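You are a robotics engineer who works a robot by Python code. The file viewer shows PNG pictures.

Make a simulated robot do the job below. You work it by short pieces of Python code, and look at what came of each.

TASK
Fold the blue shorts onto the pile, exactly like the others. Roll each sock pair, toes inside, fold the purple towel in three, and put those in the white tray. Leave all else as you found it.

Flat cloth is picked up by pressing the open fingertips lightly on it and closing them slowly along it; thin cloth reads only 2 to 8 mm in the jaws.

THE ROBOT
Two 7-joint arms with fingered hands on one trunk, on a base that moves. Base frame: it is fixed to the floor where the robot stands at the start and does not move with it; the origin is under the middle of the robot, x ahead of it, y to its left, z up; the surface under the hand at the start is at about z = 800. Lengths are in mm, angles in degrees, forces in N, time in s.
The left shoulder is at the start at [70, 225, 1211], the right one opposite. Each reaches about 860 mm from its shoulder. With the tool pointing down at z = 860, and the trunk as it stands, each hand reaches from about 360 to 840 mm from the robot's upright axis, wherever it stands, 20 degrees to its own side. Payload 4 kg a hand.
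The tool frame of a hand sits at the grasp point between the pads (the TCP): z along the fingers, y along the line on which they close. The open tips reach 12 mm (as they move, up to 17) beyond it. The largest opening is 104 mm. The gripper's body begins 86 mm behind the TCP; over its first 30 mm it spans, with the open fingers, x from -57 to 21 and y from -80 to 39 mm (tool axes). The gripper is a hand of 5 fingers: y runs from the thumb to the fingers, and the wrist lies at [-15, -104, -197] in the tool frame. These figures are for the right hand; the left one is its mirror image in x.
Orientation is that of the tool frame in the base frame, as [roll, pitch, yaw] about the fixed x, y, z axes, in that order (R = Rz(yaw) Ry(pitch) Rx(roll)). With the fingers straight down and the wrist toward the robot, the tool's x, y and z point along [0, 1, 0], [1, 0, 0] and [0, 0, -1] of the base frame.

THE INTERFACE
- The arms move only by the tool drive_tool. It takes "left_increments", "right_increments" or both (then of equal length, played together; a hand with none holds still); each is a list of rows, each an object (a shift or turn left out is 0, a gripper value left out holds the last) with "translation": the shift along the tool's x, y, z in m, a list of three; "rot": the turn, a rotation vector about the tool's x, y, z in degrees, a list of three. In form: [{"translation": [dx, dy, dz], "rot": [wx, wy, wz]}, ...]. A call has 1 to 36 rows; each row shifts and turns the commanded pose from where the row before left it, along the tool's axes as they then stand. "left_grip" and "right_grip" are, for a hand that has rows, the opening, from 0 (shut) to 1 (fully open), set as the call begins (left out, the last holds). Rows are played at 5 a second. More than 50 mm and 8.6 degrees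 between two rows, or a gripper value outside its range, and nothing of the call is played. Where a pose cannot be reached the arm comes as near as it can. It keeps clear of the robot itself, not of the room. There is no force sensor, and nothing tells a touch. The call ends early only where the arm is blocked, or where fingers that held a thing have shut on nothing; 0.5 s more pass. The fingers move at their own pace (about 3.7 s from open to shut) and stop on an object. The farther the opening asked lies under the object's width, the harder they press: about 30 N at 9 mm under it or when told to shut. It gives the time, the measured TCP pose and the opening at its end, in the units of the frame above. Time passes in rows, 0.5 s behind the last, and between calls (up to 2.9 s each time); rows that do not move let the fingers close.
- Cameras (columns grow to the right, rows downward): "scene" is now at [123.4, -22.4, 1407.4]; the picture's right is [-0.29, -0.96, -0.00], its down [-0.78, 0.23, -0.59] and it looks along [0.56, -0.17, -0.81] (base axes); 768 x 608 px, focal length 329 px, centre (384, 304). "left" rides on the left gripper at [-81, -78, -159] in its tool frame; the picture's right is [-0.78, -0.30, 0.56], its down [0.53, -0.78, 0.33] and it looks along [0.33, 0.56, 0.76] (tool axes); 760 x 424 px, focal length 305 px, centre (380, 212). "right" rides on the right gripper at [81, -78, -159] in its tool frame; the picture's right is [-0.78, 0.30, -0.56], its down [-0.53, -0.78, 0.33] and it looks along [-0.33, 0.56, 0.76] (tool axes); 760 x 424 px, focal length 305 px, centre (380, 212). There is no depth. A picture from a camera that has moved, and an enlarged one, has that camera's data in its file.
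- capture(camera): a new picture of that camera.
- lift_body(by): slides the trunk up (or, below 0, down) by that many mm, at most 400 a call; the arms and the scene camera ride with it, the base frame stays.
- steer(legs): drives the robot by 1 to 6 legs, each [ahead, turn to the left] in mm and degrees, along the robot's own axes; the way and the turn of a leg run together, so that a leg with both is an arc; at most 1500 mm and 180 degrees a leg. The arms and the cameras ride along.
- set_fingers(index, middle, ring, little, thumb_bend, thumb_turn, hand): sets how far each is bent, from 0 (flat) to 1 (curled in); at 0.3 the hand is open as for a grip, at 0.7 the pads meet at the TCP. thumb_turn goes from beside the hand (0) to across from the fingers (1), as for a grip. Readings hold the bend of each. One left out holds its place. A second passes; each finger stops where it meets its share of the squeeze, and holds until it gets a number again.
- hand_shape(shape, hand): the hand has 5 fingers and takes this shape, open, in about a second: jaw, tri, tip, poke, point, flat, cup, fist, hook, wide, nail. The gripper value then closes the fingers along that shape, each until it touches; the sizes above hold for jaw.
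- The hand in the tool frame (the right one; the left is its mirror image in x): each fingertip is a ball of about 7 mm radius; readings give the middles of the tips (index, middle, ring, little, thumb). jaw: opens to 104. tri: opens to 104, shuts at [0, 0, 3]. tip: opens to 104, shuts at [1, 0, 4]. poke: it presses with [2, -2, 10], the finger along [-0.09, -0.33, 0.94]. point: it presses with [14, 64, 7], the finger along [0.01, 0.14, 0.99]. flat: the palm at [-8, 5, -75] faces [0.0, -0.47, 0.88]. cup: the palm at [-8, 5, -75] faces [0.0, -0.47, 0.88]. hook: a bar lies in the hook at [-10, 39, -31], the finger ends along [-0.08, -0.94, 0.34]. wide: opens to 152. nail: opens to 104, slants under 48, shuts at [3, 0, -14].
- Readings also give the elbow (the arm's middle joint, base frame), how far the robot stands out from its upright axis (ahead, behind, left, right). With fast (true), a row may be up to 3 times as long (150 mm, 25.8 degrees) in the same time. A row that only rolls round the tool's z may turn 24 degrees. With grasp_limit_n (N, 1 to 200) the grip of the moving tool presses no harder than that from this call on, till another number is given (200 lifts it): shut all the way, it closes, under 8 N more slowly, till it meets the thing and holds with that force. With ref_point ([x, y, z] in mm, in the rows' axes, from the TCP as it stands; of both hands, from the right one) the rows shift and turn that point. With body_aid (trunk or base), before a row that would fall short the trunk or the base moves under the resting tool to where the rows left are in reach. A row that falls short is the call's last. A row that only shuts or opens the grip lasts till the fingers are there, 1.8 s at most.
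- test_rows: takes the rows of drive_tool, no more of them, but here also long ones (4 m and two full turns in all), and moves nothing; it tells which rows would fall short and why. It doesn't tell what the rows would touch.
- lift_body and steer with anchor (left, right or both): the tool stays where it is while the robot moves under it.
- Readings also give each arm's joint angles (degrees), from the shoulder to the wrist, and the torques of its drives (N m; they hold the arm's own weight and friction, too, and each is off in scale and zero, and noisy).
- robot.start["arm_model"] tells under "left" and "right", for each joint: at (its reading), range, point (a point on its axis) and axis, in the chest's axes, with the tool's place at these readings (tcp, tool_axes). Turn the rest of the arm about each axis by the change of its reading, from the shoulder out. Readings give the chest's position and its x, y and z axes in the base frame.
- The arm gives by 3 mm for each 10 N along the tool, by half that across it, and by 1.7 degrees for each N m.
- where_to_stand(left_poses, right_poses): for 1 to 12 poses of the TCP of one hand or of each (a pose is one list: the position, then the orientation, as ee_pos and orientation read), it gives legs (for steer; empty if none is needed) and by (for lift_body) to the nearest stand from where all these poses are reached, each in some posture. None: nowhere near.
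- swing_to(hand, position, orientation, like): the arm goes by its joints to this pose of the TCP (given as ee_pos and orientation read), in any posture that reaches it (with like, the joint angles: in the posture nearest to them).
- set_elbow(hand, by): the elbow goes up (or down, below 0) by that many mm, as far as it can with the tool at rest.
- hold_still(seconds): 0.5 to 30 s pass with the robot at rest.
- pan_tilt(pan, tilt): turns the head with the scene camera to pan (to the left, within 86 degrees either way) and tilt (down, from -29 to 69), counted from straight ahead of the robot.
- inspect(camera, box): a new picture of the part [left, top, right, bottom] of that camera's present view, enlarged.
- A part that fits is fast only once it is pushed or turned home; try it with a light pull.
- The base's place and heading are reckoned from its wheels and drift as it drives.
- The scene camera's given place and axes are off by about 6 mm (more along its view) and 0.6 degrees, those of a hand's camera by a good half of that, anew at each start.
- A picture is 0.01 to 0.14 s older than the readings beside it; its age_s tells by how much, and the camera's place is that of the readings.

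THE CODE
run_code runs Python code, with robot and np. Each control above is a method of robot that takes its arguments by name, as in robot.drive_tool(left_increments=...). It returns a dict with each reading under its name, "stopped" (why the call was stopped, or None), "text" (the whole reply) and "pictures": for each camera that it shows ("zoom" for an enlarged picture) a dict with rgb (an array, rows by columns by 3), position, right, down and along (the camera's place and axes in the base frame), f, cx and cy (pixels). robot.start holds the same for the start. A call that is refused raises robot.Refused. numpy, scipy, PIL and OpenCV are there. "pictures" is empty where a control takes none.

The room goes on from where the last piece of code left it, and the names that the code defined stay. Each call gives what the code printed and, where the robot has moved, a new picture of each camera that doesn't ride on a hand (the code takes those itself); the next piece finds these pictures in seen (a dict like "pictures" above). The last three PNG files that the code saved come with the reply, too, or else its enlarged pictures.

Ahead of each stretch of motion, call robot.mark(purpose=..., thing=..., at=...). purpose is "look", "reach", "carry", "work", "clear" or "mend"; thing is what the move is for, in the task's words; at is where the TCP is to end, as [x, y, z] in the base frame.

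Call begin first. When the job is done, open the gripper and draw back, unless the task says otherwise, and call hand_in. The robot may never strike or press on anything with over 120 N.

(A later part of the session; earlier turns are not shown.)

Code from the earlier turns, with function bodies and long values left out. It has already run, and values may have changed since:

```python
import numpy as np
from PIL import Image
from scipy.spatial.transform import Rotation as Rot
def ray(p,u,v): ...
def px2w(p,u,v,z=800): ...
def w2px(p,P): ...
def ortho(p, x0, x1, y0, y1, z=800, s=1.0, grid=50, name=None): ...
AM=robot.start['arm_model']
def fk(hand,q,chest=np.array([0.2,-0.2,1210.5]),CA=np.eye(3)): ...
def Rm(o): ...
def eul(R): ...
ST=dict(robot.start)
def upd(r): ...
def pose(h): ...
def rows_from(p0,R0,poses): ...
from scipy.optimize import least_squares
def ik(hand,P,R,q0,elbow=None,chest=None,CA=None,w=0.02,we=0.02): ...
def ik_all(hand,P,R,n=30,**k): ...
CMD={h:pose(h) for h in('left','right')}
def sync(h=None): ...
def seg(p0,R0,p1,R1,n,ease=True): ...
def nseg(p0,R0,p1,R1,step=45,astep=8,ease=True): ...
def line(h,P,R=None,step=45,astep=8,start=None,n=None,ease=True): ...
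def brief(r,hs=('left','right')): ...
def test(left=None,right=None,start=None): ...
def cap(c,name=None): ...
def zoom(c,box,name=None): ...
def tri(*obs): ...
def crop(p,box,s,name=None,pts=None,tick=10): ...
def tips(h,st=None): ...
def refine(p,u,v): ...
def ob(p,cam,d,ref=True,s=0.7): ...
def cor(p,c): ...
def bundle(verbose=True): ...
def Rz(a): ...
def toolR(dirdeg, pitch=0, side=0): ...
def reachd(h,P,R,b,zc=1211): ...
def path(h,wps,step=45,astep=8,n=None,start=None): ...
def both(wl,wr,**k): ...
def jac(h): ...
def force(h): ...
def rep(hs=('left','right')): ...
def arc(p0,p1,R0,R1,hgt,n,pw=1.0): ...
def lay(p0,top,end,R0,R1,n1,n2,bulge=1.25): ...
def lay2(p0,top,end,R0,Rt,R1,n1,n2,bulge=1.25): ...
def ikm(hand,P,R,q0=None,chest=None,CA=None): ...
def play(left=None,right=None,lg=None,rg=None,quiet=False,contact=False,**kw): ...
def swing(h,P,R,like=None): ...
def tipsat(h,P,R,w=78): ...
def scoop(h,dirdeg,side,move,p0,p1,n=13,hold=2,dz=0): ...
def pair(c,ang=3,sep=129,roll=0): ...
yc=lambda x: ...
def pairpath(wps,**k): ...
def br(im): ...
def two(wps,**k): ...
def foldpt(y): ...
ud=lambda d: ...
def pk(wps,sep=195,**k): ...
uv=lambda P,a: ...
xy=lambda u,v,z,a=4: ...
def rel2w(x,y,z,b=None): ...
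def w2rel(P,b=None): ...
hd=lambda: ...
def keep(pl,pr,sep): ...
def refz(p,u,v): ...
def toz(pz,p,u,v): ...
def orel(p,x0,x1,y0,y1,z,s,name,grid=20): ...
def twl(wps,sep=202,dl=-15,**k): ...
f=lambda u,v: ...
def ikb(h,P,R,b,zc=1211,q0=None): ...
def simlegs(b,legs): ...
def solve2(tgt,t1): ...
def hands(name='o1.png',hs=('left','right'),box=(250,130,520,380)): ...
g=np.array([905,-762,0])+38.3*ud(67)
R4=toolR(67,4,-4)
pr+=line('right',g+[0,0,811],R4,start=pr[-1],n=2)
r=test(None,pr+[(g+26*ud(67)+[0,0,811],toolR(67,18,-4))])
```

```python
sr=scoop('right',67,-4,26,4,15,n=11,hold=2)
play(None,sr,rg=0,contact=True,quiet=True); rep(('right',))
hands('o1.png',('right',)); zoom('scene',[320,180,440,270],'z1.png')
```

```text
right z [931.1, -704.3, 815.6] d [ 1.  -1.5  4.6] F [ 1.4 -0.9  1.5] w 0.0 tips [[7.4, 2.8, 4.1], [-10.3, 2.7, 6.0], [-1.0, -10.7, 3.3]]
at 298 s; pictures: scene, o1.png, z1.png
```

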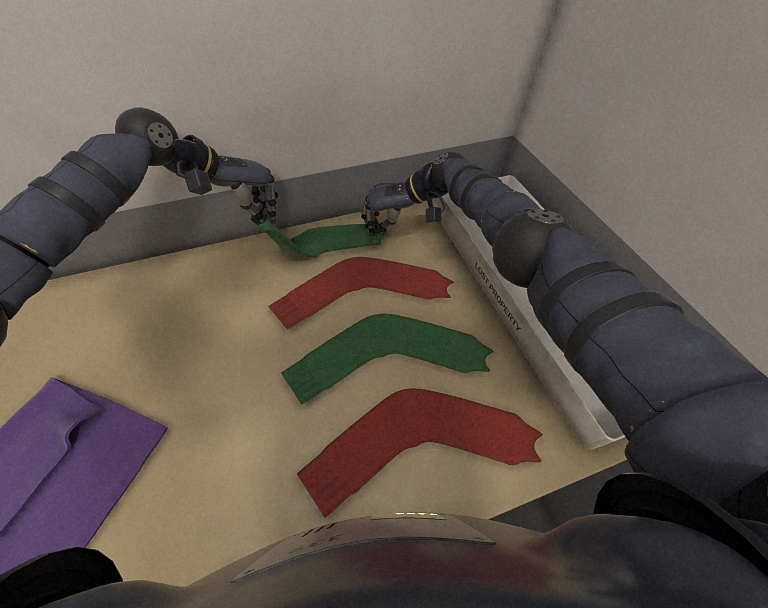

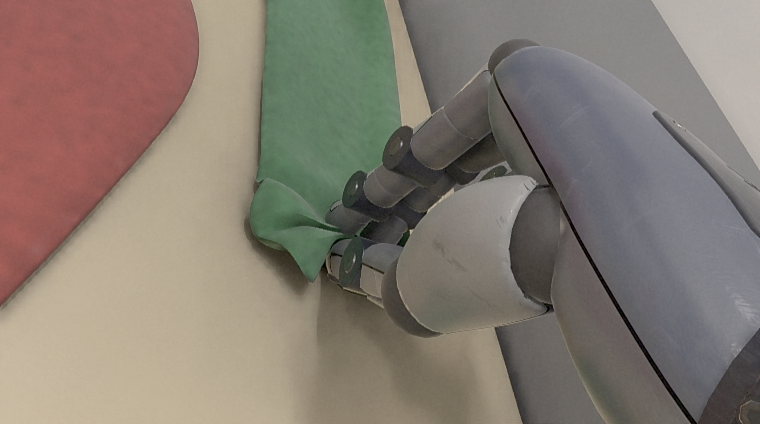

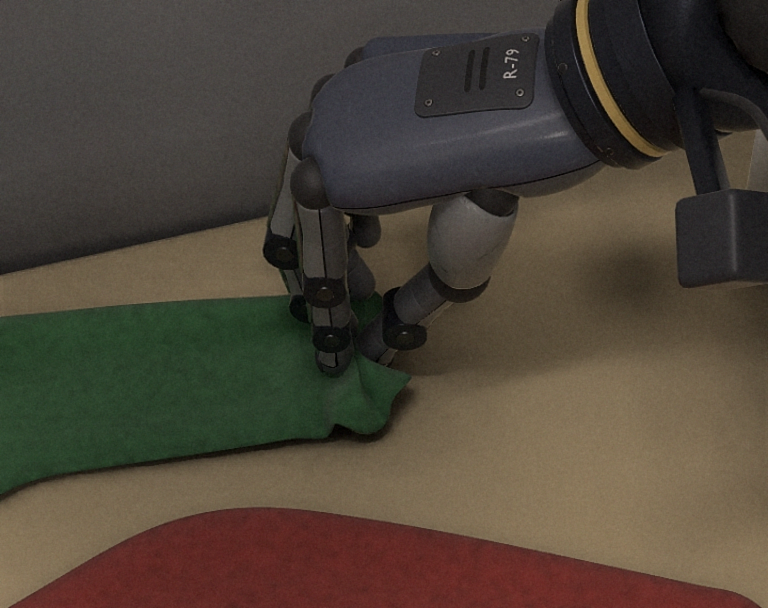

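```python
robot.mark(purpose='carry',thing='far green sock onto the other green sock',at=[575,-780,822])
P=CMD['right'][0]
pr=path('right',[(P+[-5,-5,35],toolR(65,15,-3)),([885,-745,925],toolR(58,15,0))],step=22)
r=test(None,pr)
if 'every row' in r['text']:
    play(None,pr); rep(('right',))
    zoom('scene',[230,150,480,340],'z1.png'); hands(box=(150,0,610,424))
```

```text
every row is in reach
right fingertips at the last pose, as now bent (base frame): [[882.0, -738.0, 921.0], [896.0, -747.0, 919.0], [909.0, -760.0, 924.0], [921.0, -769.0, 936.0], [882.0, -753.0, 919.0]]
t 299.6 stopped None chest [243.4, -512.5, 1164.2] base [241.9, -515.4, -11.3]
  right [885.4, -745.6, 924.6] [165.2, -0.4, 147.8] w 0.0 q [83.5, 32.0, -92.2, 61.0, 131.4, -47.4, -59.8] elbow [520.0, -958.0, 1131.0] cmd-meas [-0.4  0.6  0.4]
right z [885.4, -745.6, 924.6] d [ 0.4 -0.6 -0.4] F [-2.4  0.9 -4.1] w 0.0 tips [[7.4, 2.8, 4.1], [-10.3, 2.7, 6.0], [-0.9, -10.4, 3.2]]
at 300 s; pictures: scene, z1.png, o1.png
```

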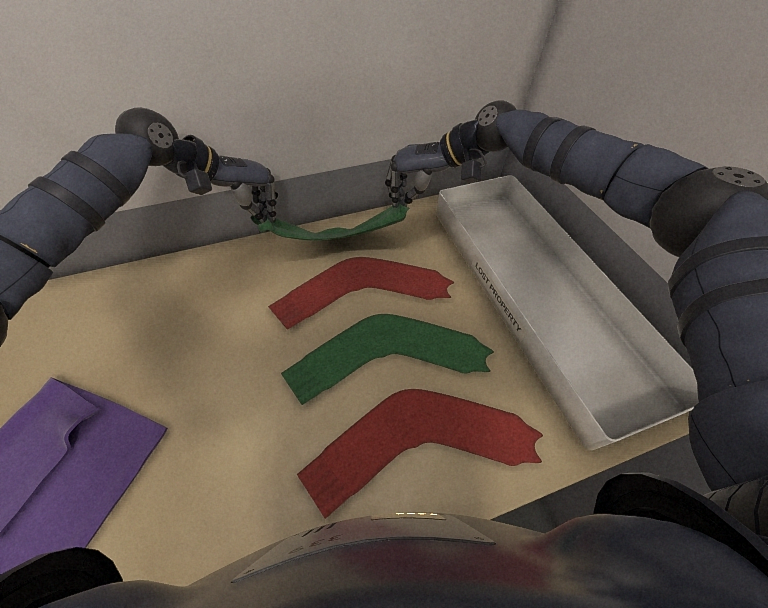

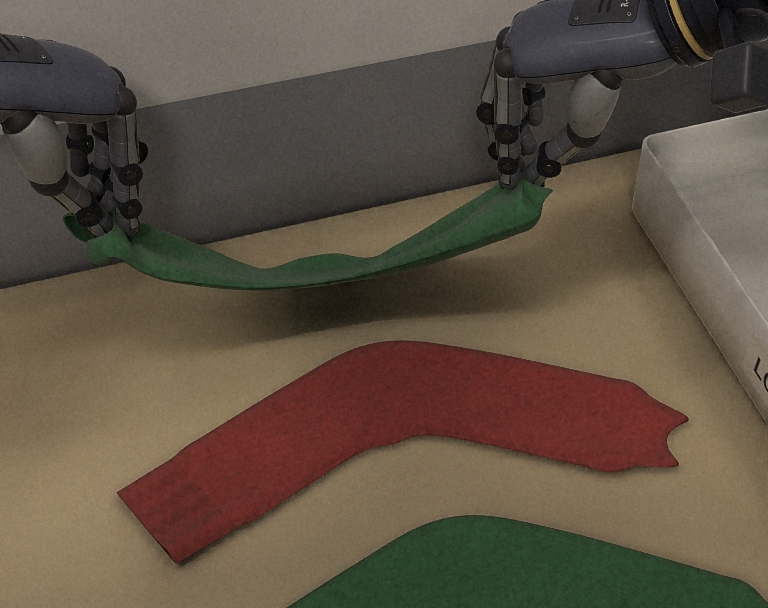

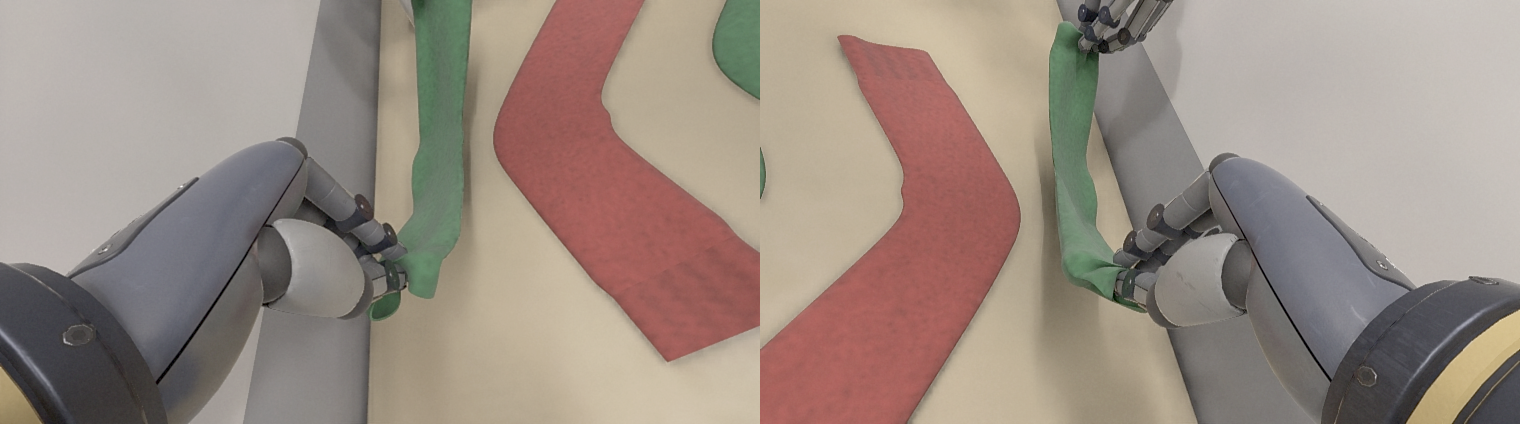

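```python
TL=np.array([621,-484,0.]);TR=np.array([571,-776,0.])
RL=toolR(-69,10);RR=toolR(58,15)
pl,pr=both([(TL+[250,0,938],RL),(TL+[85,0,935],RL)],[(TR+[255,3,938],RR),(TR+[90,2,935],RR)],step=35)
r=test(pl+[(TL+[0,0,820],RL)],pr+[(TR+[0,0,820],RR)])
if 'every row' in r['text']:
    play(pl,pr)
    s_=cor(zoom('scene',[230,200,530,430],'z1.png'),'scene'); hands(box=(150,0,610,424))
```

```text
every row is in reach
left fingertips at the last pose, as now bent (base frame): [[617.0, -490.0, 815.0], [633.0, -480.0, 815.0], [646.0, -473.0, 819.0], [661.0, -468.0, 831.0], [618.0, -476.0, 813.0]]
right fingertips at the last pose, as now bent (base frame): [[567.0, -769.0, 818.0], [582.0, -777.0, 816.0], [595.0, -791.0, 821.0], [607.0, -800.0, 833.0], [567.0, -784.0, 815.0]]
t 302.8 stopped None chest [245.3, -508.2, 1164.3] base [241.9, -515.4, -11.3]
  left [706.1, -483.4, 934.3] [169.7, 0.0, 20.8] w 0.0 q [59.9, 60.9, -66.1, 127.1, 72.2, -49.3, 6.1] elbow [564.0, -62.0, 1083.0] cmd-meas [-0.1 -0.6  0.7]
  right [662.6, -770.3, 935.5] [165.2, -0.3, 148.0] w 0.0 q [89.4, 70.5, -101.7, 116.6, 117.6, -34.0, -42.7] elbow [334.0, -1071.0, 1159.0] cmd-meas [-1.6 -3.7 -0.5]
at 303 s; pictures: scene, z1.png, o1.png
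```

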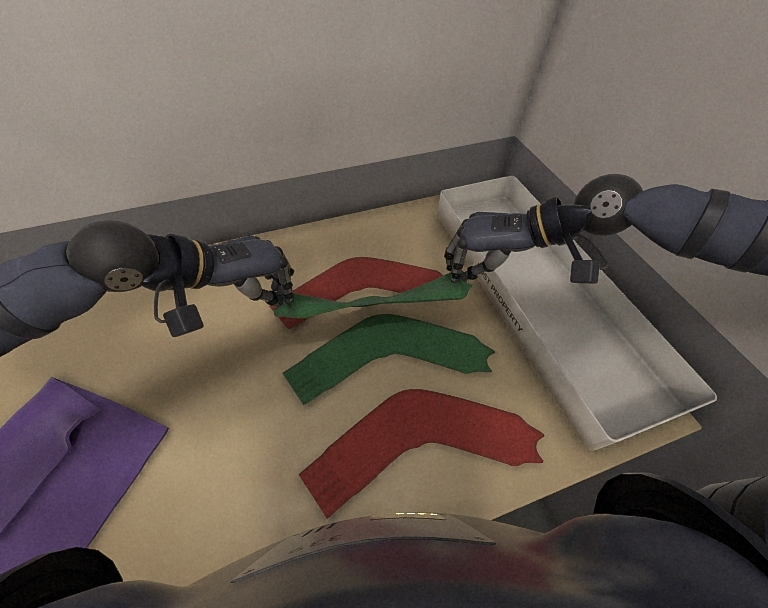

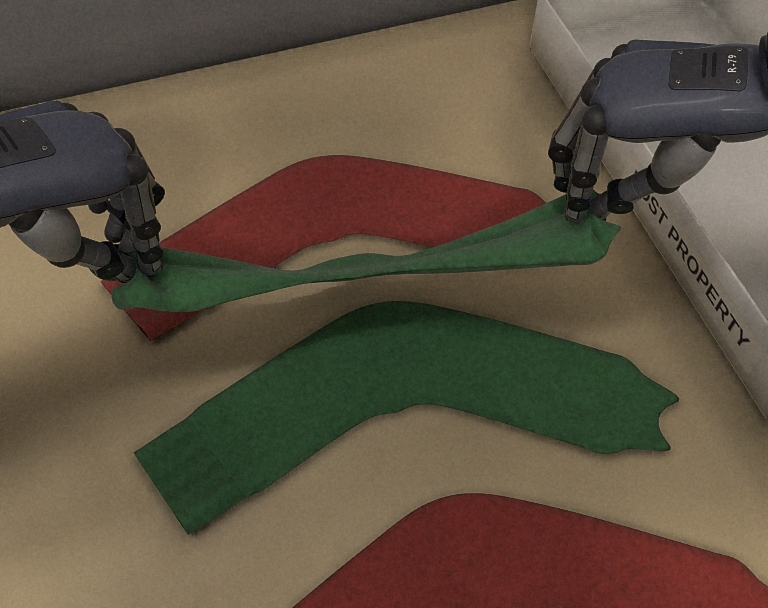

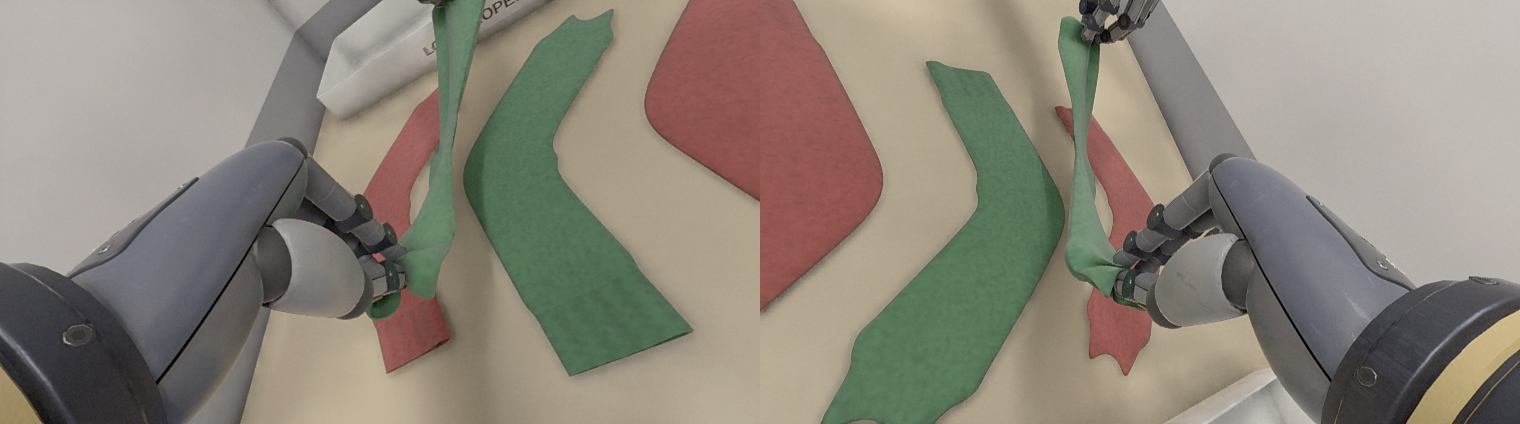

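```python
print(ST['text'])
q=np.array(ST['right_joint angles']);ch=np.array(ST['chest position']);CA=np.array(ST['chest axes']).T
t,TR_,pts=fk('right',q,ch,CA); print(pts.round(),t)
```

```text
time_s: 302.8
left_ee_pos: [706.1, -483.4, 934.3]
left_orientation: [169.7, 0.0, 20.8]
left_width: 0.0
left_shape: jaw
left_bend: [0.69, 0.71, 0.72, 0.72, 0.7, 1.0]
left_fingertips: [[-6.0, 4.1, 4.8], [12.2, 0.0, 3.7], [27.0, -1.3, 0.2], [43.2, 2.2, -11.6], [-0.2, -8.7, 3.4]]
left_joint angles: [59.9, 60.9, -66.1, 127.1, 72.2, -49.3, 6.1]
left_joint torques: [12.17, 2.88, 7.8, 0.75, 0.08, 0.79, 0.2]
left_elbow: [564.0, -62.0, 1083.0]
right_ee_pos: [662.6, -770.3, 935.5]
right_orientation: [165.2, -0.3, 148.0]
right_width: 0.0
right_shape: jaw
right_bend: [0.7, 0.7, 0.72, 0.72, 0.69, 1.0]
right_fingertips: [[7.4, 2.8, 4.1], [-10.3, 2.7, 6.0], [-27.5, -0.1, 0.1], [-42.9, 2.6, -12.6], [-0.9, -10.4, 3.2]]
right_joint angles: [89.4, 70.5, -101.7, 116.6, 117.6, -34.0, -42.7]
right_joint torques: [10.22, 4.06, 6.68, 0.11, 0.34, 0.66, 0.03]
right_elbow: [334.0, -1071.0, 1159.0]
left joints allow a turn about the tool's z of: [190.0, -140.0]
right joints allow a turn about the tool's z of: [10.0, -170.0]
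trunk travel left (down, up): [-659.0, 281.0]
robot x, y, heading: [241.9, -515.4, -11.3]
stands out: [520.0, 270.0, 580.0, 600.0]
chest position: [245.3, -508.2, 1164.3]
chest axes: [[0.9807, -0.1954, -0.001], [0.1954, 0.9807, -0.0042], [0.0019, 0.0039, 1.0]]
head pan, tilt: [-6.0, 55.9]
[[  284.  -674.  1165.]
 [  270.  -742.  1165.]
 [  284.  -840.  1165.]
 [  336. -1066.  1161.]
 [  427. -1026.  1140.]
 [  596.  -906.  1100.]
 [  618.  -870.  1066.]] [ 662.  -769.5  935.5]
at 303 s; pictures: none, as the robot has not moved
```

```python
def elbow_circle(h,P,R,chest=None,CA=None,zs=(-150,-100,-50,0,50,100,150)):
    chest=np.array(ST['chest position']) if chest is None else np.array(chest)
    CA=np.array(ST['chest axes']).T if CA is None else CA
    rg=np.array(AM[h]['range']); q0=np.array(ST[h+'_joint angles']); z0=ST[h+'_elbow'][2]
    for dz in zs:
        def f(q):
            t,T_,pts=fk(h,q,chest,CA)
            return np.concatenate([t-P,np.degrees(Rot.from_matrix(T_.T@R).as_rotvec())*4,[0.3*(pts[3][2]-z0-dz)],0.002*(q-q0)])
        s=least_squares(f,np.clip(q0,rg[:,0]+1,rg[:,1]-1),bounds=(rg[:,0],rg[:,1]))
        t,T_,pts=fk(h,s.x,chest,CA); print(dz,pts[3].round(),pts[4].round(),s.x.round(),round(np.linalg.norm(t-P),1))
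elbow_circle('right',*CMD['right'],zs=(-220,-150,-100,-50,0,50,100,150,200))
print('at the end'); elbow_circle('right',TR+[0,0,820],RR,zs=(-250,-200,-150,-100,0,100))
```

```text
-220 [ 335. -974.  939.] [ 425. -963.  983.] [ 21.  41.  -9. 117.  84. -81. -34.] 0.0
-150 [  320. -1029.  1009.] [  415. -1002.  1033.] [ 28.  57. -26. 117.  93. -63. -33.] 0.0
-100 [  319. -1051.  1059.] [  414. -1017.  1068.] [ 40.  65. -42. 117. 100. -53. -35.] 0.0
-50 [  323. -1064.  1109.] [  417. -1026.  1103.] [ 60.  70. -68. 117. 108. -43. -38.] 0.0
0 [  332. -1067.  1159.] [  423. -1028.  1138.] [  88.   71. -101.  117.  118.  -34.  -44.] 0.0
50 [  345. -1061.  1209.] [  432. -1024.  1174.] [ 113.   67. -130.  117.  134.  -26.  -55.] 0.0
100 [  361. -1048.  1251.] [  444. -1015.  1204.] [ 125.   61. -147.  117.  155.  -21.  -73.] 0.5
150 [  365. -1046.  1255.] [  448. -1012.  1207.] [ 126.   60. -147.  116.  155.  -21.  -72.] 3.3
200 [  369. -1043.  1259.] [  452. -1010.  1211.] [ 126.   59. -147.  116.  154.  -21.  -71.] 6.2
at the end
-250 [ 203. -940.  909.] [ 303. -940.  923.] [-10.  38.   2. 123.  80. -72. -51.] 0.0
-200 [ 204. -992.  959.] [ 304. -976.  958.] [-10.  52.  -6. 123.  86. -59. -49.] 0.0
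-150 [  216. -1029.  1009.] [  312. -1002.   993.] [ -6.  63. -16. 123.  92. -47. -49.] 0.0
-100 [  237. -1054.  1059.] [  327. -1019.  1028.] [  6.  72. -34. 123.  98. -35. -50.] 0.0
0 [  302. -1071.  1159.] [  373. -1032.  1098.] [  94.   76. -133.  123.  131.  -14.  -73.] 0.0
100 [  324. -1068.  1182.] [  390. -1029.  1116.] [ 106.   71. -147.  123.  150.  -11.  -89.] 3.0
at 303 s; pictures: none, as the robot has not moved
```

```python
robot.mark(purpose='mend',thing='right elbow clear of the wall, green sock held',at=[662,-770,935])
r=upd(robot.steer(legs=[[-150,0]],anchor='both')); sync(); brief(r); print(ST['chest axes'],ST['stands out'])
p=cap('scene'); P_c=cor(p,'scene')
s_=cor(zoom('scene',[230,180,530,420],'z1.png'),'scene')
ortho(s_,350,900,-900,-400,804,1.8,50,'o2.png')
```

```text
t 307.1 stopped None chest [92.5, -481.5, 1165.7] base [89.8, -479.4, -11.4]
  left [700.6, -487.2, 935.0] [169.9, -0.2, 20.6] w 0.0 q [66.8, 44.0, -66.1, 93.0, 86.0, -52.2, -17.0] elbow [477.0, -110.0, 1074.0] cmd-meas [0. 0. 0.]
  right [656.4, -774.1, 935.4] [164.9, -0.4, 147.7] w 0.0 q [85.0, 49.5, -94.1, 80.2, 131.5, -45.6, -59.1] elbow [293.0, -995.0, 1144.0] cmd-meas [0. 0. 0.]
[[0.9801, -0.1986, -0.0001], [0.1986, 0.9801, 0.0], [0.0001, 0.0, 1.0]] [670.0, 270.0, 520.0, 530.0]
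at 307 s; pictures: scene, z1.png, o2.png
```

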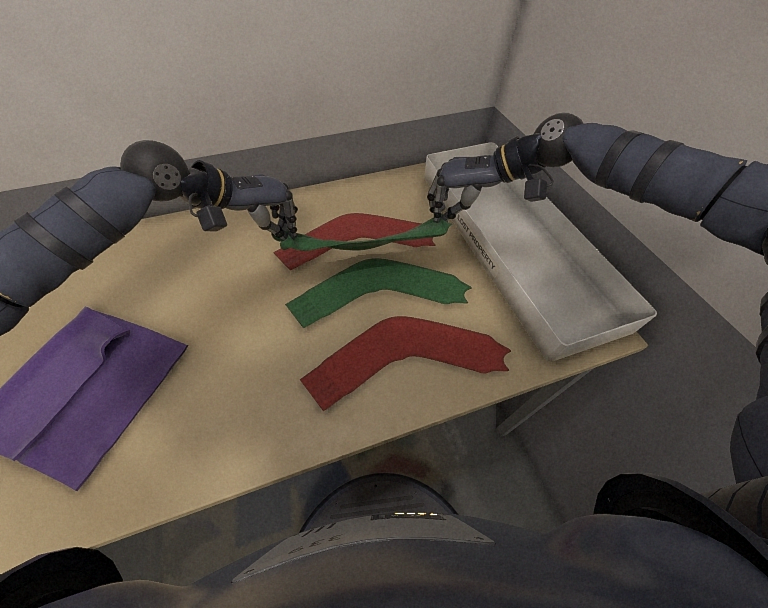

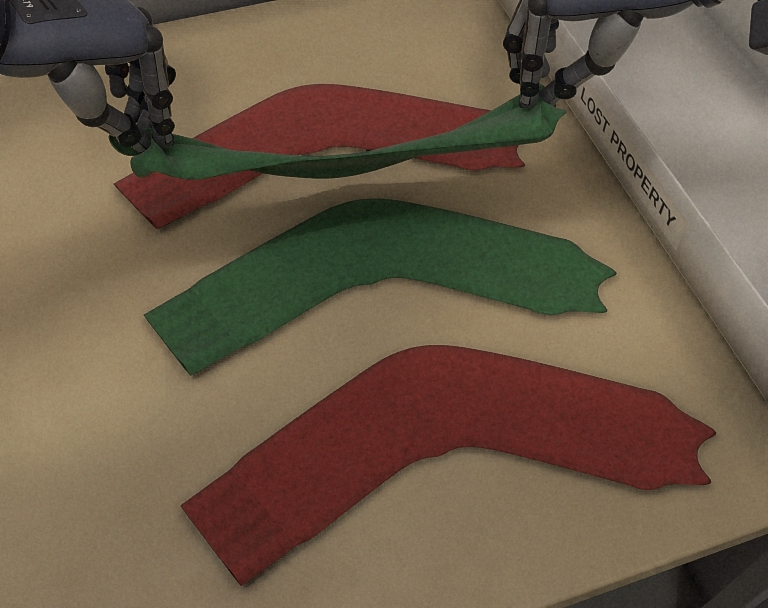

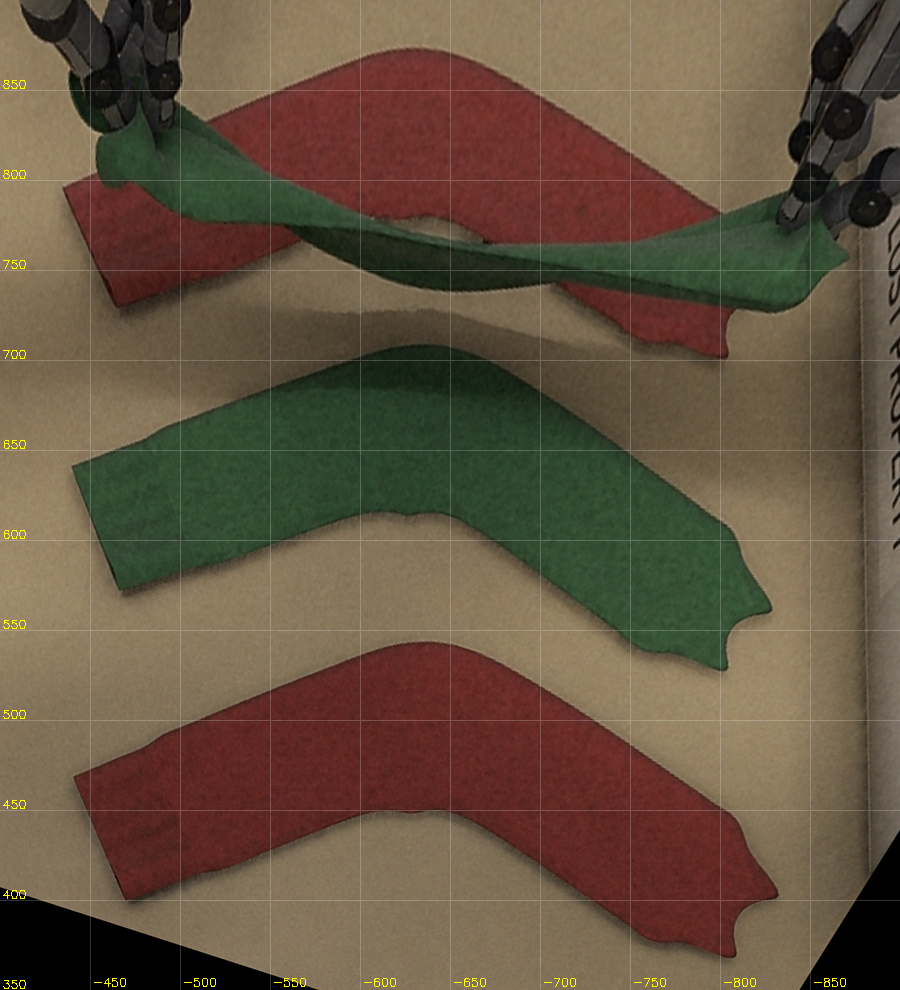

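```python
robot.mark(purpose='carry',thing='far green sock onto the other green sock',at=[571,-776,823])
W=[(90,908),(72,882),(42,855),(14,834),(0,824)]
RL2=toolR(-69,20);RR2=toolR(58,12)
pl,pr=both([(TL+[o,0,z],RL if z>870 else RL2) for o,z in W],[(TR+[o,0,z],RR if z>870 else RR2) for o,z in W],step=14)
r=test(pl,pr)
if 'every row' in r['text']:
    play(pl,pr)
    s_=cor(zoom('scene',[230,180,530,420],'z1.png'),'scene')
    ortho(s_,450,850,-900,-400,810,1.8,50,'o2.png'); hands(box=(150,0,610,424))
```

```text
every row is in reach
left fingertips at the last pose, as now bent (base frame): [[619.0, -488.0, 820.0], [634.0, -478.0, 819.0], [647.0, -470.0, 823.0], [662.0, -463.0, 835.0], [620.0, -474.0, 816.0]]
right fingertips at the last pose, as now bent (base frame): [[567.0, -769.0, 821.0], [582.0, -778.0, 819.0], [595.0, -791.0, 824.0], [607.0, -799.0, 836.0], [567.0, -784.0, 819.0]]
t 311.3 stopped None chest [92.5, -481.5, 1165.6] base [89.8, -479.4, -11.4]
  left [622.3, -480.8, 823.5] [160.1, 0.2, 21.3] w 0.0 q [44.8, 52.1, -66.5, 105.3, 76.0, -27.9, -17.6] elbow [411.0, -62.0, 1017.0] cmd-meas [-1.3 -3.2  0.5]
  right [571.4, -776.4, 824.3] [168.0, 0.0, 148.1] w 0.0 q [73.7, 58.2, -97.8, 93.5, 125.4, -33.5, -62.8] elbow [241.0, -1017.0, 1109.0] cmd-meas [-0.4  0.4 -0.3]
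at 311 s; pictures: scene, z1.png, o2.png, o1.png
```

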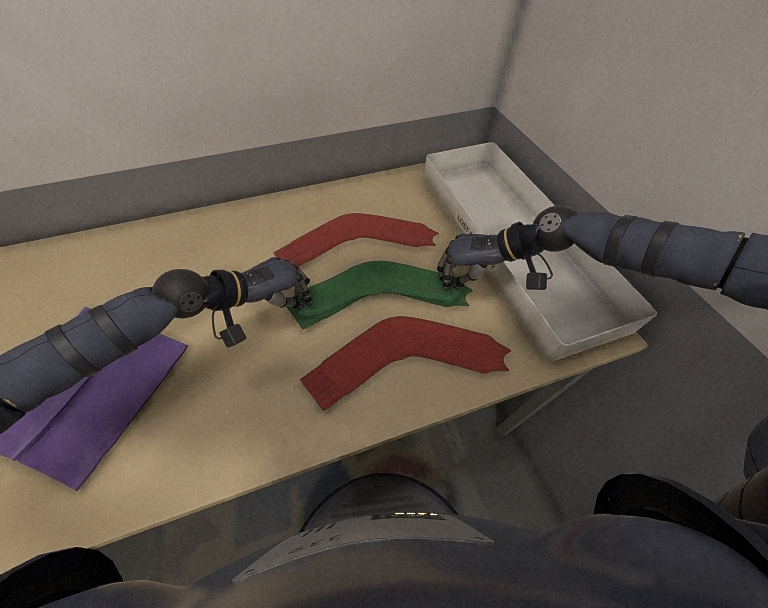

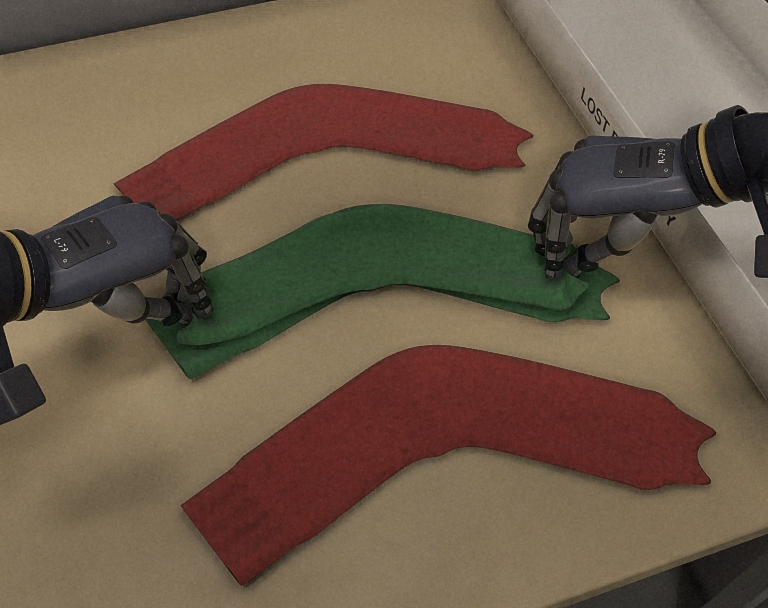

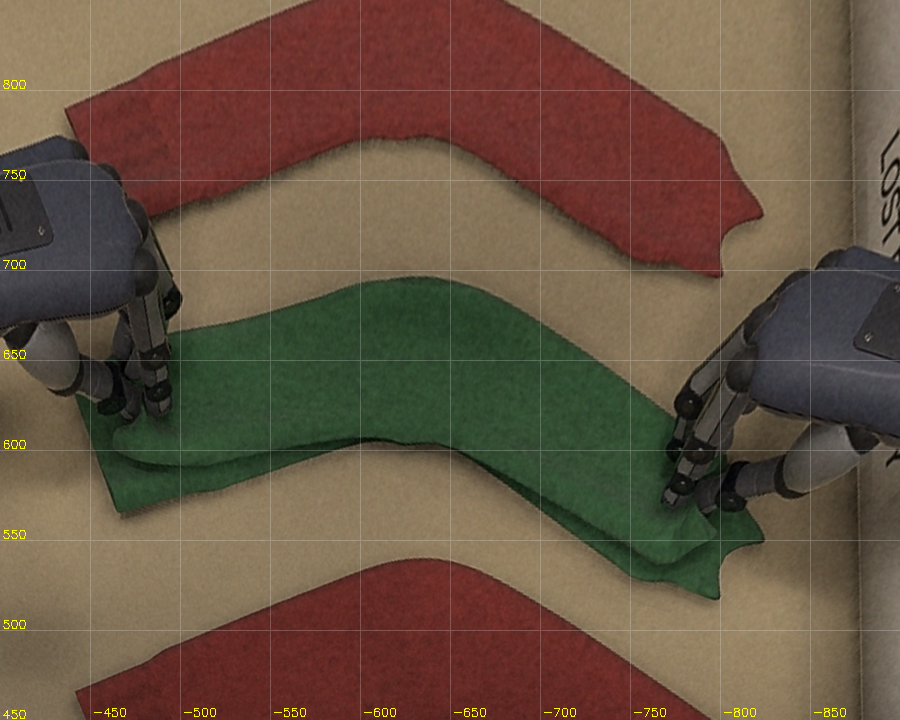

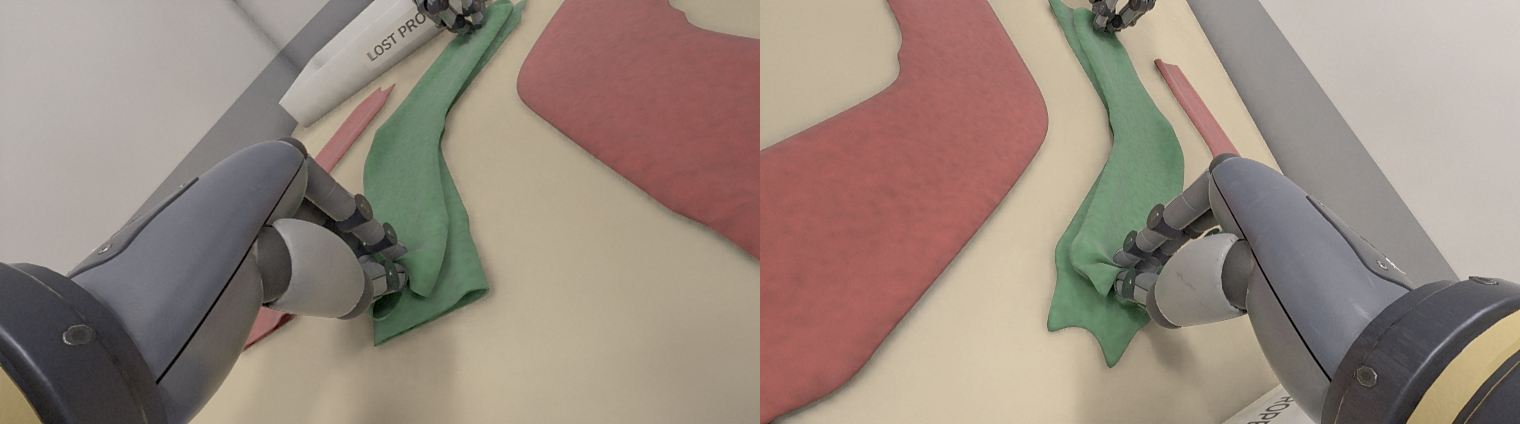

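```python
robot.mark(purpose='clear',thing='green socks',at=[560,-790,850])
Pl,Rl=CMD['left'];Pr,Rr=CMD['right']
pl=line('left',Pl-13*ud(-69)+[0,0,9],n=6,ease=False); pr=line('right',Pr-13*ud(58)+[0,0,7],n=6,ease=False)
play(pl,pr,lg=44/104,rg=44/104,quiet=True)
robot.mark(purpose='reach',thing='far red sock',at=[737,-785,812])
gl=np.array([763,-450.5,0])+(31.3-12)*ud(-67); gr=np.array([723,-807,0])+(35.3-12)*ud(58)
RL=toolR(-67,3);RR=toolR(58,2.6)
Pl=CMD['left'][0];Pr=CMD['right'][0]
pl,pr=both([(Pl+[5,0,35],toolR(-69,14)),(gl+[-30,0,868],RL),(gl+[0,0,840],RL)],[(Pr+[5,0,35],toolR(58,8)),(gr+[-30,0,868],RR),(gr+[0,0,840],RR)],step=35)
r=test(pl+[(gl+24*ud(-67)+[0,0,811],toolR(-67,12))],pr+[(gr+28*ud(58)+[0,0,811],toolR(58,12))])
if 'every row' in r['text']:
    play(pl,pr,lg=48/104,rg=56/104)
    a=cor(cap('left'),'left');b=cor(cap('right'),'right')
    ia=ortho(a,690,850,-560,-400,805,3,20);ib=ortho(b,660,820,-860,-700,805,3,20)
    Image.fromarray(br(np.hstack([ia,ib]))).save('o1.png'); print(gl,gr)
    s_=cor(zoom('scene',[230,180,530,420],'z1.png'),'scene')
```

```text
every row is in reach
left fingertips at the last pose, as now bent (base frame): [[787.0, -516.0, 813.0], [803.0, -510.0, 813.0], [818.0, -503.0, 817.0], [832.0, -497.0, 829.0], [770.0, -461.0, 801.0]]
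right fingertips at the last pose, as now bent (base frame): [[760.0, -736.0, 813.0], [775.0, -745.0, 813.0], [789.0, -754.0, 816.0], [801.0, -763.0, 830.0], [735.0, -788.0, 802.0]]
t 315.1 stopped None chest [92.0, -481.6, 1166.3] base [89.8, -479.4, -11.4]
  left [771.7, -465.0, 839.7] [177.0, -0.2, 23.0] w 47.2 q [63.9, 33.0, -66.8, 66.4, 87.6, -53.4, -33.5] elbow [494.0, -165.9, 1047.0] cmd-meas [-1.2 -3.3  0.3]
  right [734.7, -787.5, 840.6] [177.3, 0.2, 148.2] w 53.8 q [79.0, 25.6, -94.9, 41.7, 128.4, -56.2, -69.2] elbow [386.0, -898.0, 1106.0] cmd-meas [ 0.6  0.3 -0.6]
[ 770.5 -468.3    0. ] [ 735.3 -787.2    0. ]
at 315 s; pictures: scene, o1.png, z1.png
```

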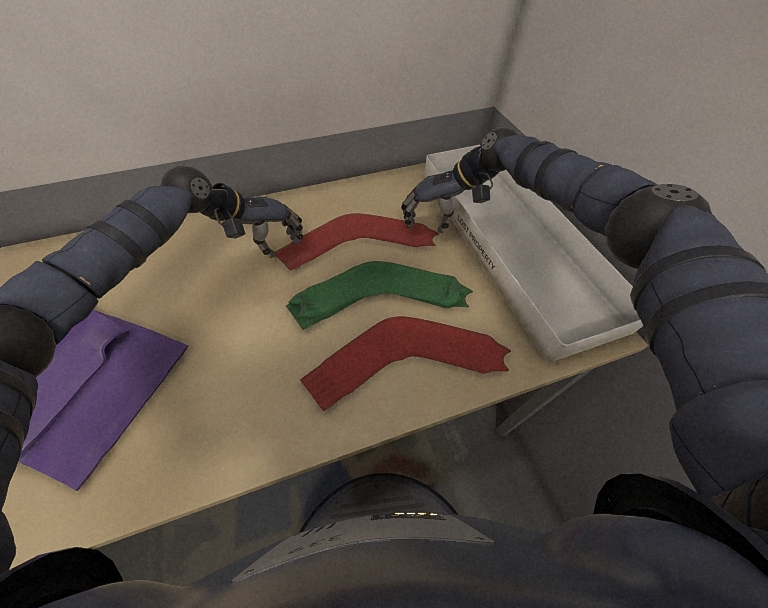

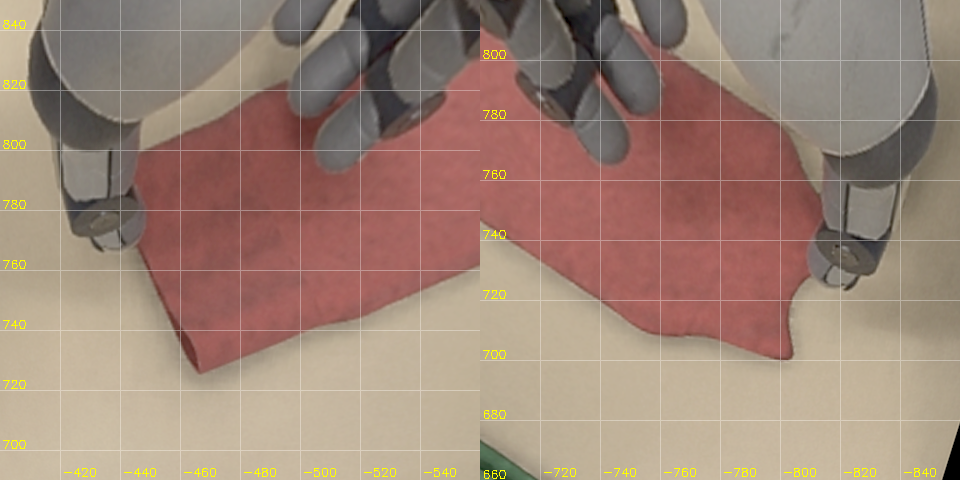

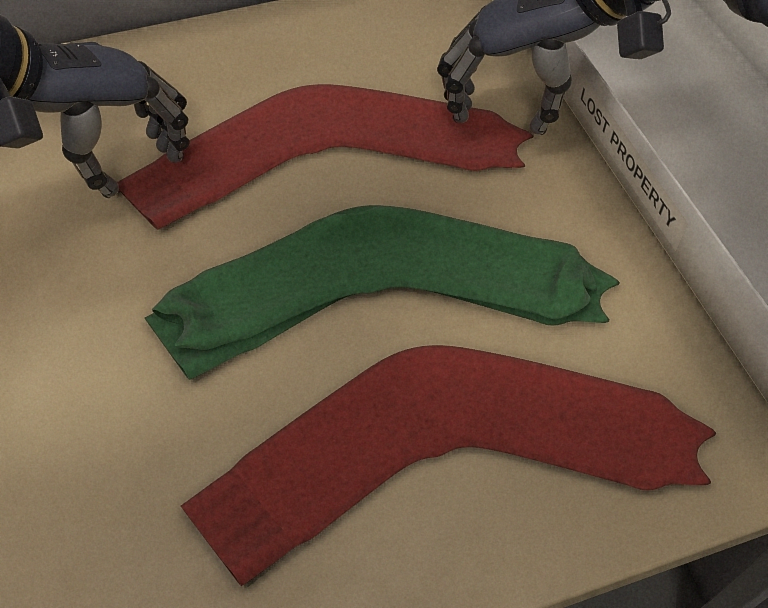

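```python
sync()
def scoop2(h,dirdeg,w0,wend=2,diff=2.2,pin=1.0,side=0,hold=3,pmax=14,rate=5.6,P=None):
    # close from opening w0; fingers stay pinned (pin=1), thumb pinned (pin=-1); finger bottoms stay `diff` above the thumb's
    P=CMD[h][0] if P is None else P; out=[]; n=int(np.ceil((w0-wend)/rate))
    for i in range(1,n+1):
        w=max(wend,w0-rate*i); p=np.clip(np.degrees(np.arcsin((diff+1.2)/(w+14.6))),-pmax,pmax)
        out.append((P+ud(dirdeg)*pin*(w0-w)/2,toolR(dirdeg,p,side)))
    return out+[out[-1]]*hold
gl=np.array([769,-467,0]);gr=np.array([735,-787,0])
pl,pr=both([(gl+[0,0,811.5],toolR(-67,3.1))],[(gr+[0,0,811],toolR(58,2.8))],step=14)
play(pl,pr,contact=True,quiet=True); rep()
hands('o1.png')
```

```text
left z [768.6, -467.0, 813.8] d [-0.4  0.   2.3] F [-4.5 -0.5  2.5] w 47.5 tips [[-5.5, 30.5, 3.9], [10.9, 31.1, 3.4], [0.0, -31.8, 2.9]]
right z [735.3, -786.8, 813.2] d [0.3 0.2 2.2] F [-0.1  2.  -1.7] w 54.0 tips [[6.3, 34.5, 4.3], [-11.1, 34.4, 3.8], [-0.4, -35.6, 3.2]]
at 316 s; pictures: scene, o1.png
```

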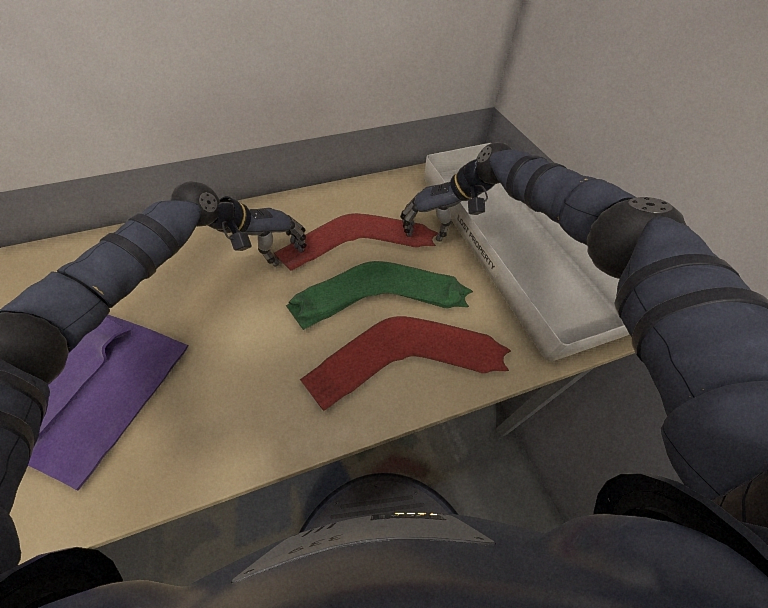

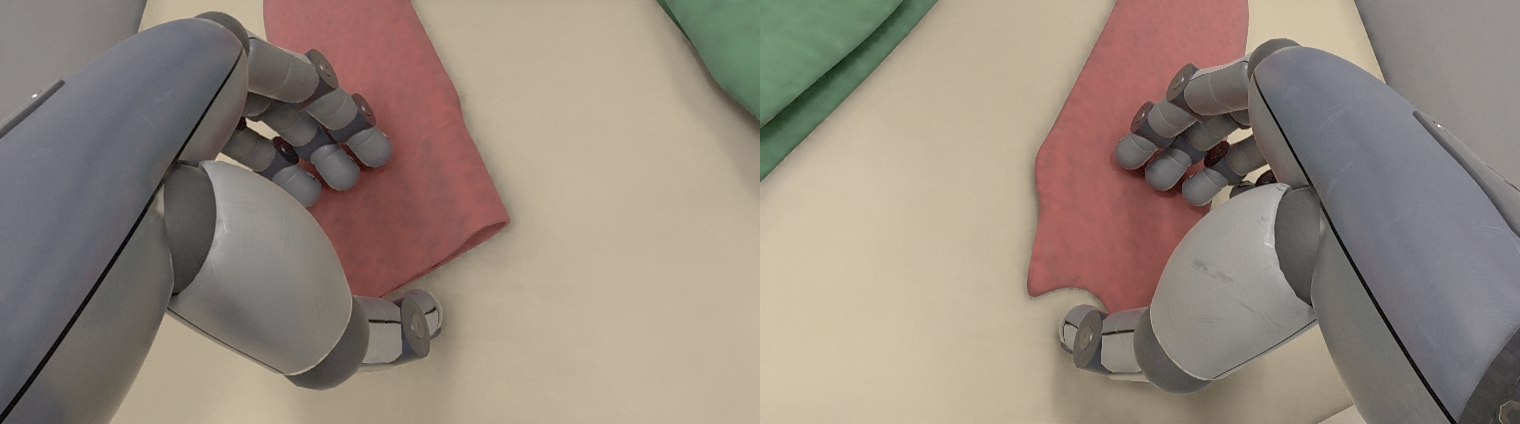

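```python
sl=scoop2('left',-67,47.5,diff=2.6); sr=scoop2('right',58,54,diff=2.6)
play(sl,sr,lg=0,rg=0,contact=True,quiet=True); rep()
hands('o1.png'); zoom('scene',[250,180,490,300],'z1.png')
```

```text
left z [777.3, -488.0, 813.4] d [-0.6 -0.1  1.9] F [-2.1 -3.4  1.1] w 0.0 tips [[-6.7, 3.3, 3.8], [10.6, -2.1, 3.6], [1.2, 1.0, 0.0]]
right z [749.1, -765.3, 815.2] d [ 0.3 -0.3  4.2] F [1.4 0.2 0.6] w 0.0 tips [[5.7, 2.8, 3.9], [-10.6, 1.5, 5.7], [-0.4, -9.1, 4.4]]
at 320 s; pictures: scene, o1.png, z1.png
```

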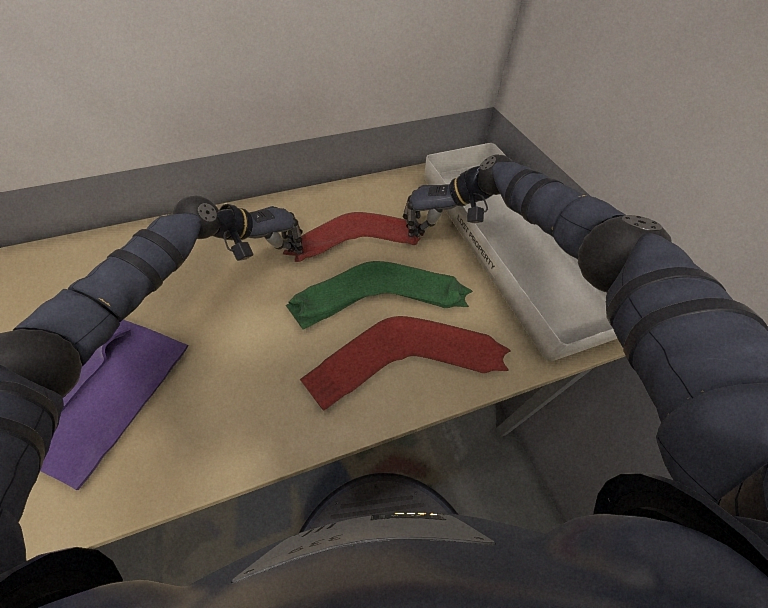

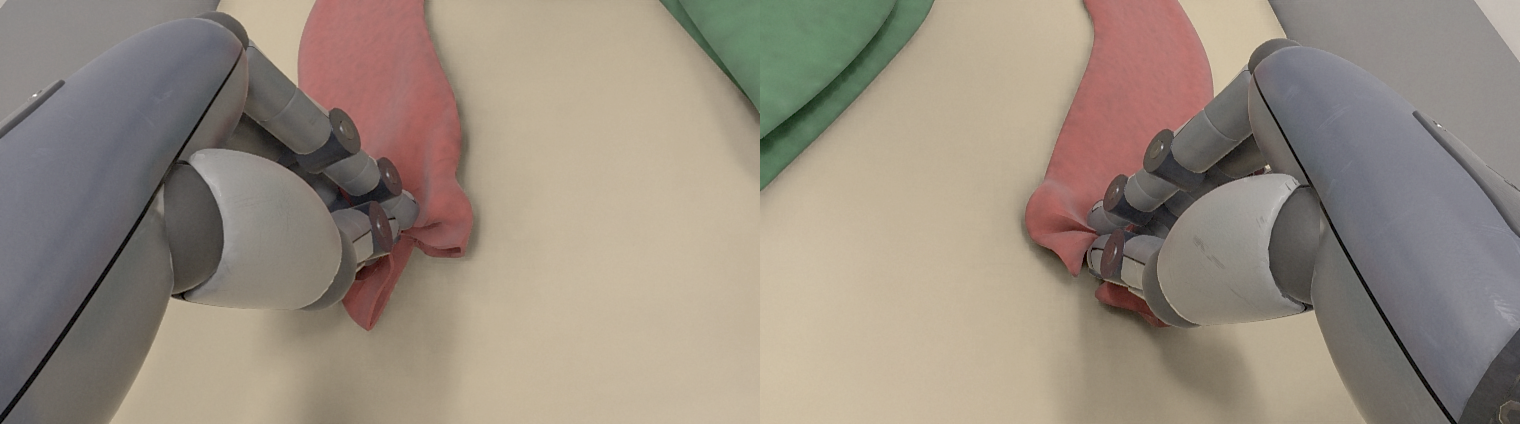

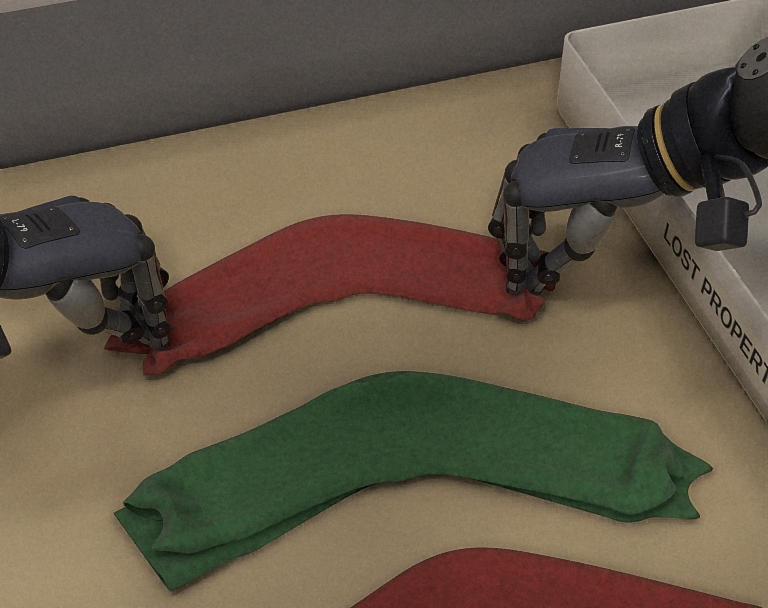

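```python
GL=CMD['left'][0]*[1,1,0];GR=CMD['right'][0]*[1,1,0]
robot.mark(purpose='carry',thing='far red sock onto the other red sock',at=[419,-770,823])
RL=toolR(-67,12);RR=toolR(58,12)
pl,pr=both([(GL+[-5,0,855],RL)],[(GR+[-5,0,855],RR)],step=16)
play(pl,pr,quiet=True); rep()
hands('o1.png'); zoom('scene',[250,160,490,300],'z1.png')
```

```text
left z [773.4, -488.1, 855.6] d [ 0.5 -0.2  0.6] F [-6.8 -0.5  1.7] w 0.0 tips [[-7.0, 6.4, 5.6], [11.6, 0.9, 3.6], [0.8, 1.1, 0.9]]
right z [744.0, -764.4, 854.5] d [ 0.2  0.6 -0.5] F [ 1.2  2.3 -6.5] w 0.0 tips [[7.0, 3.8, 4.0], [-12.4, 1.4, 5.5], [0.7, -8.3, 4.6]]
at 321 s; pictures: scene, o1.png, z1.png
```

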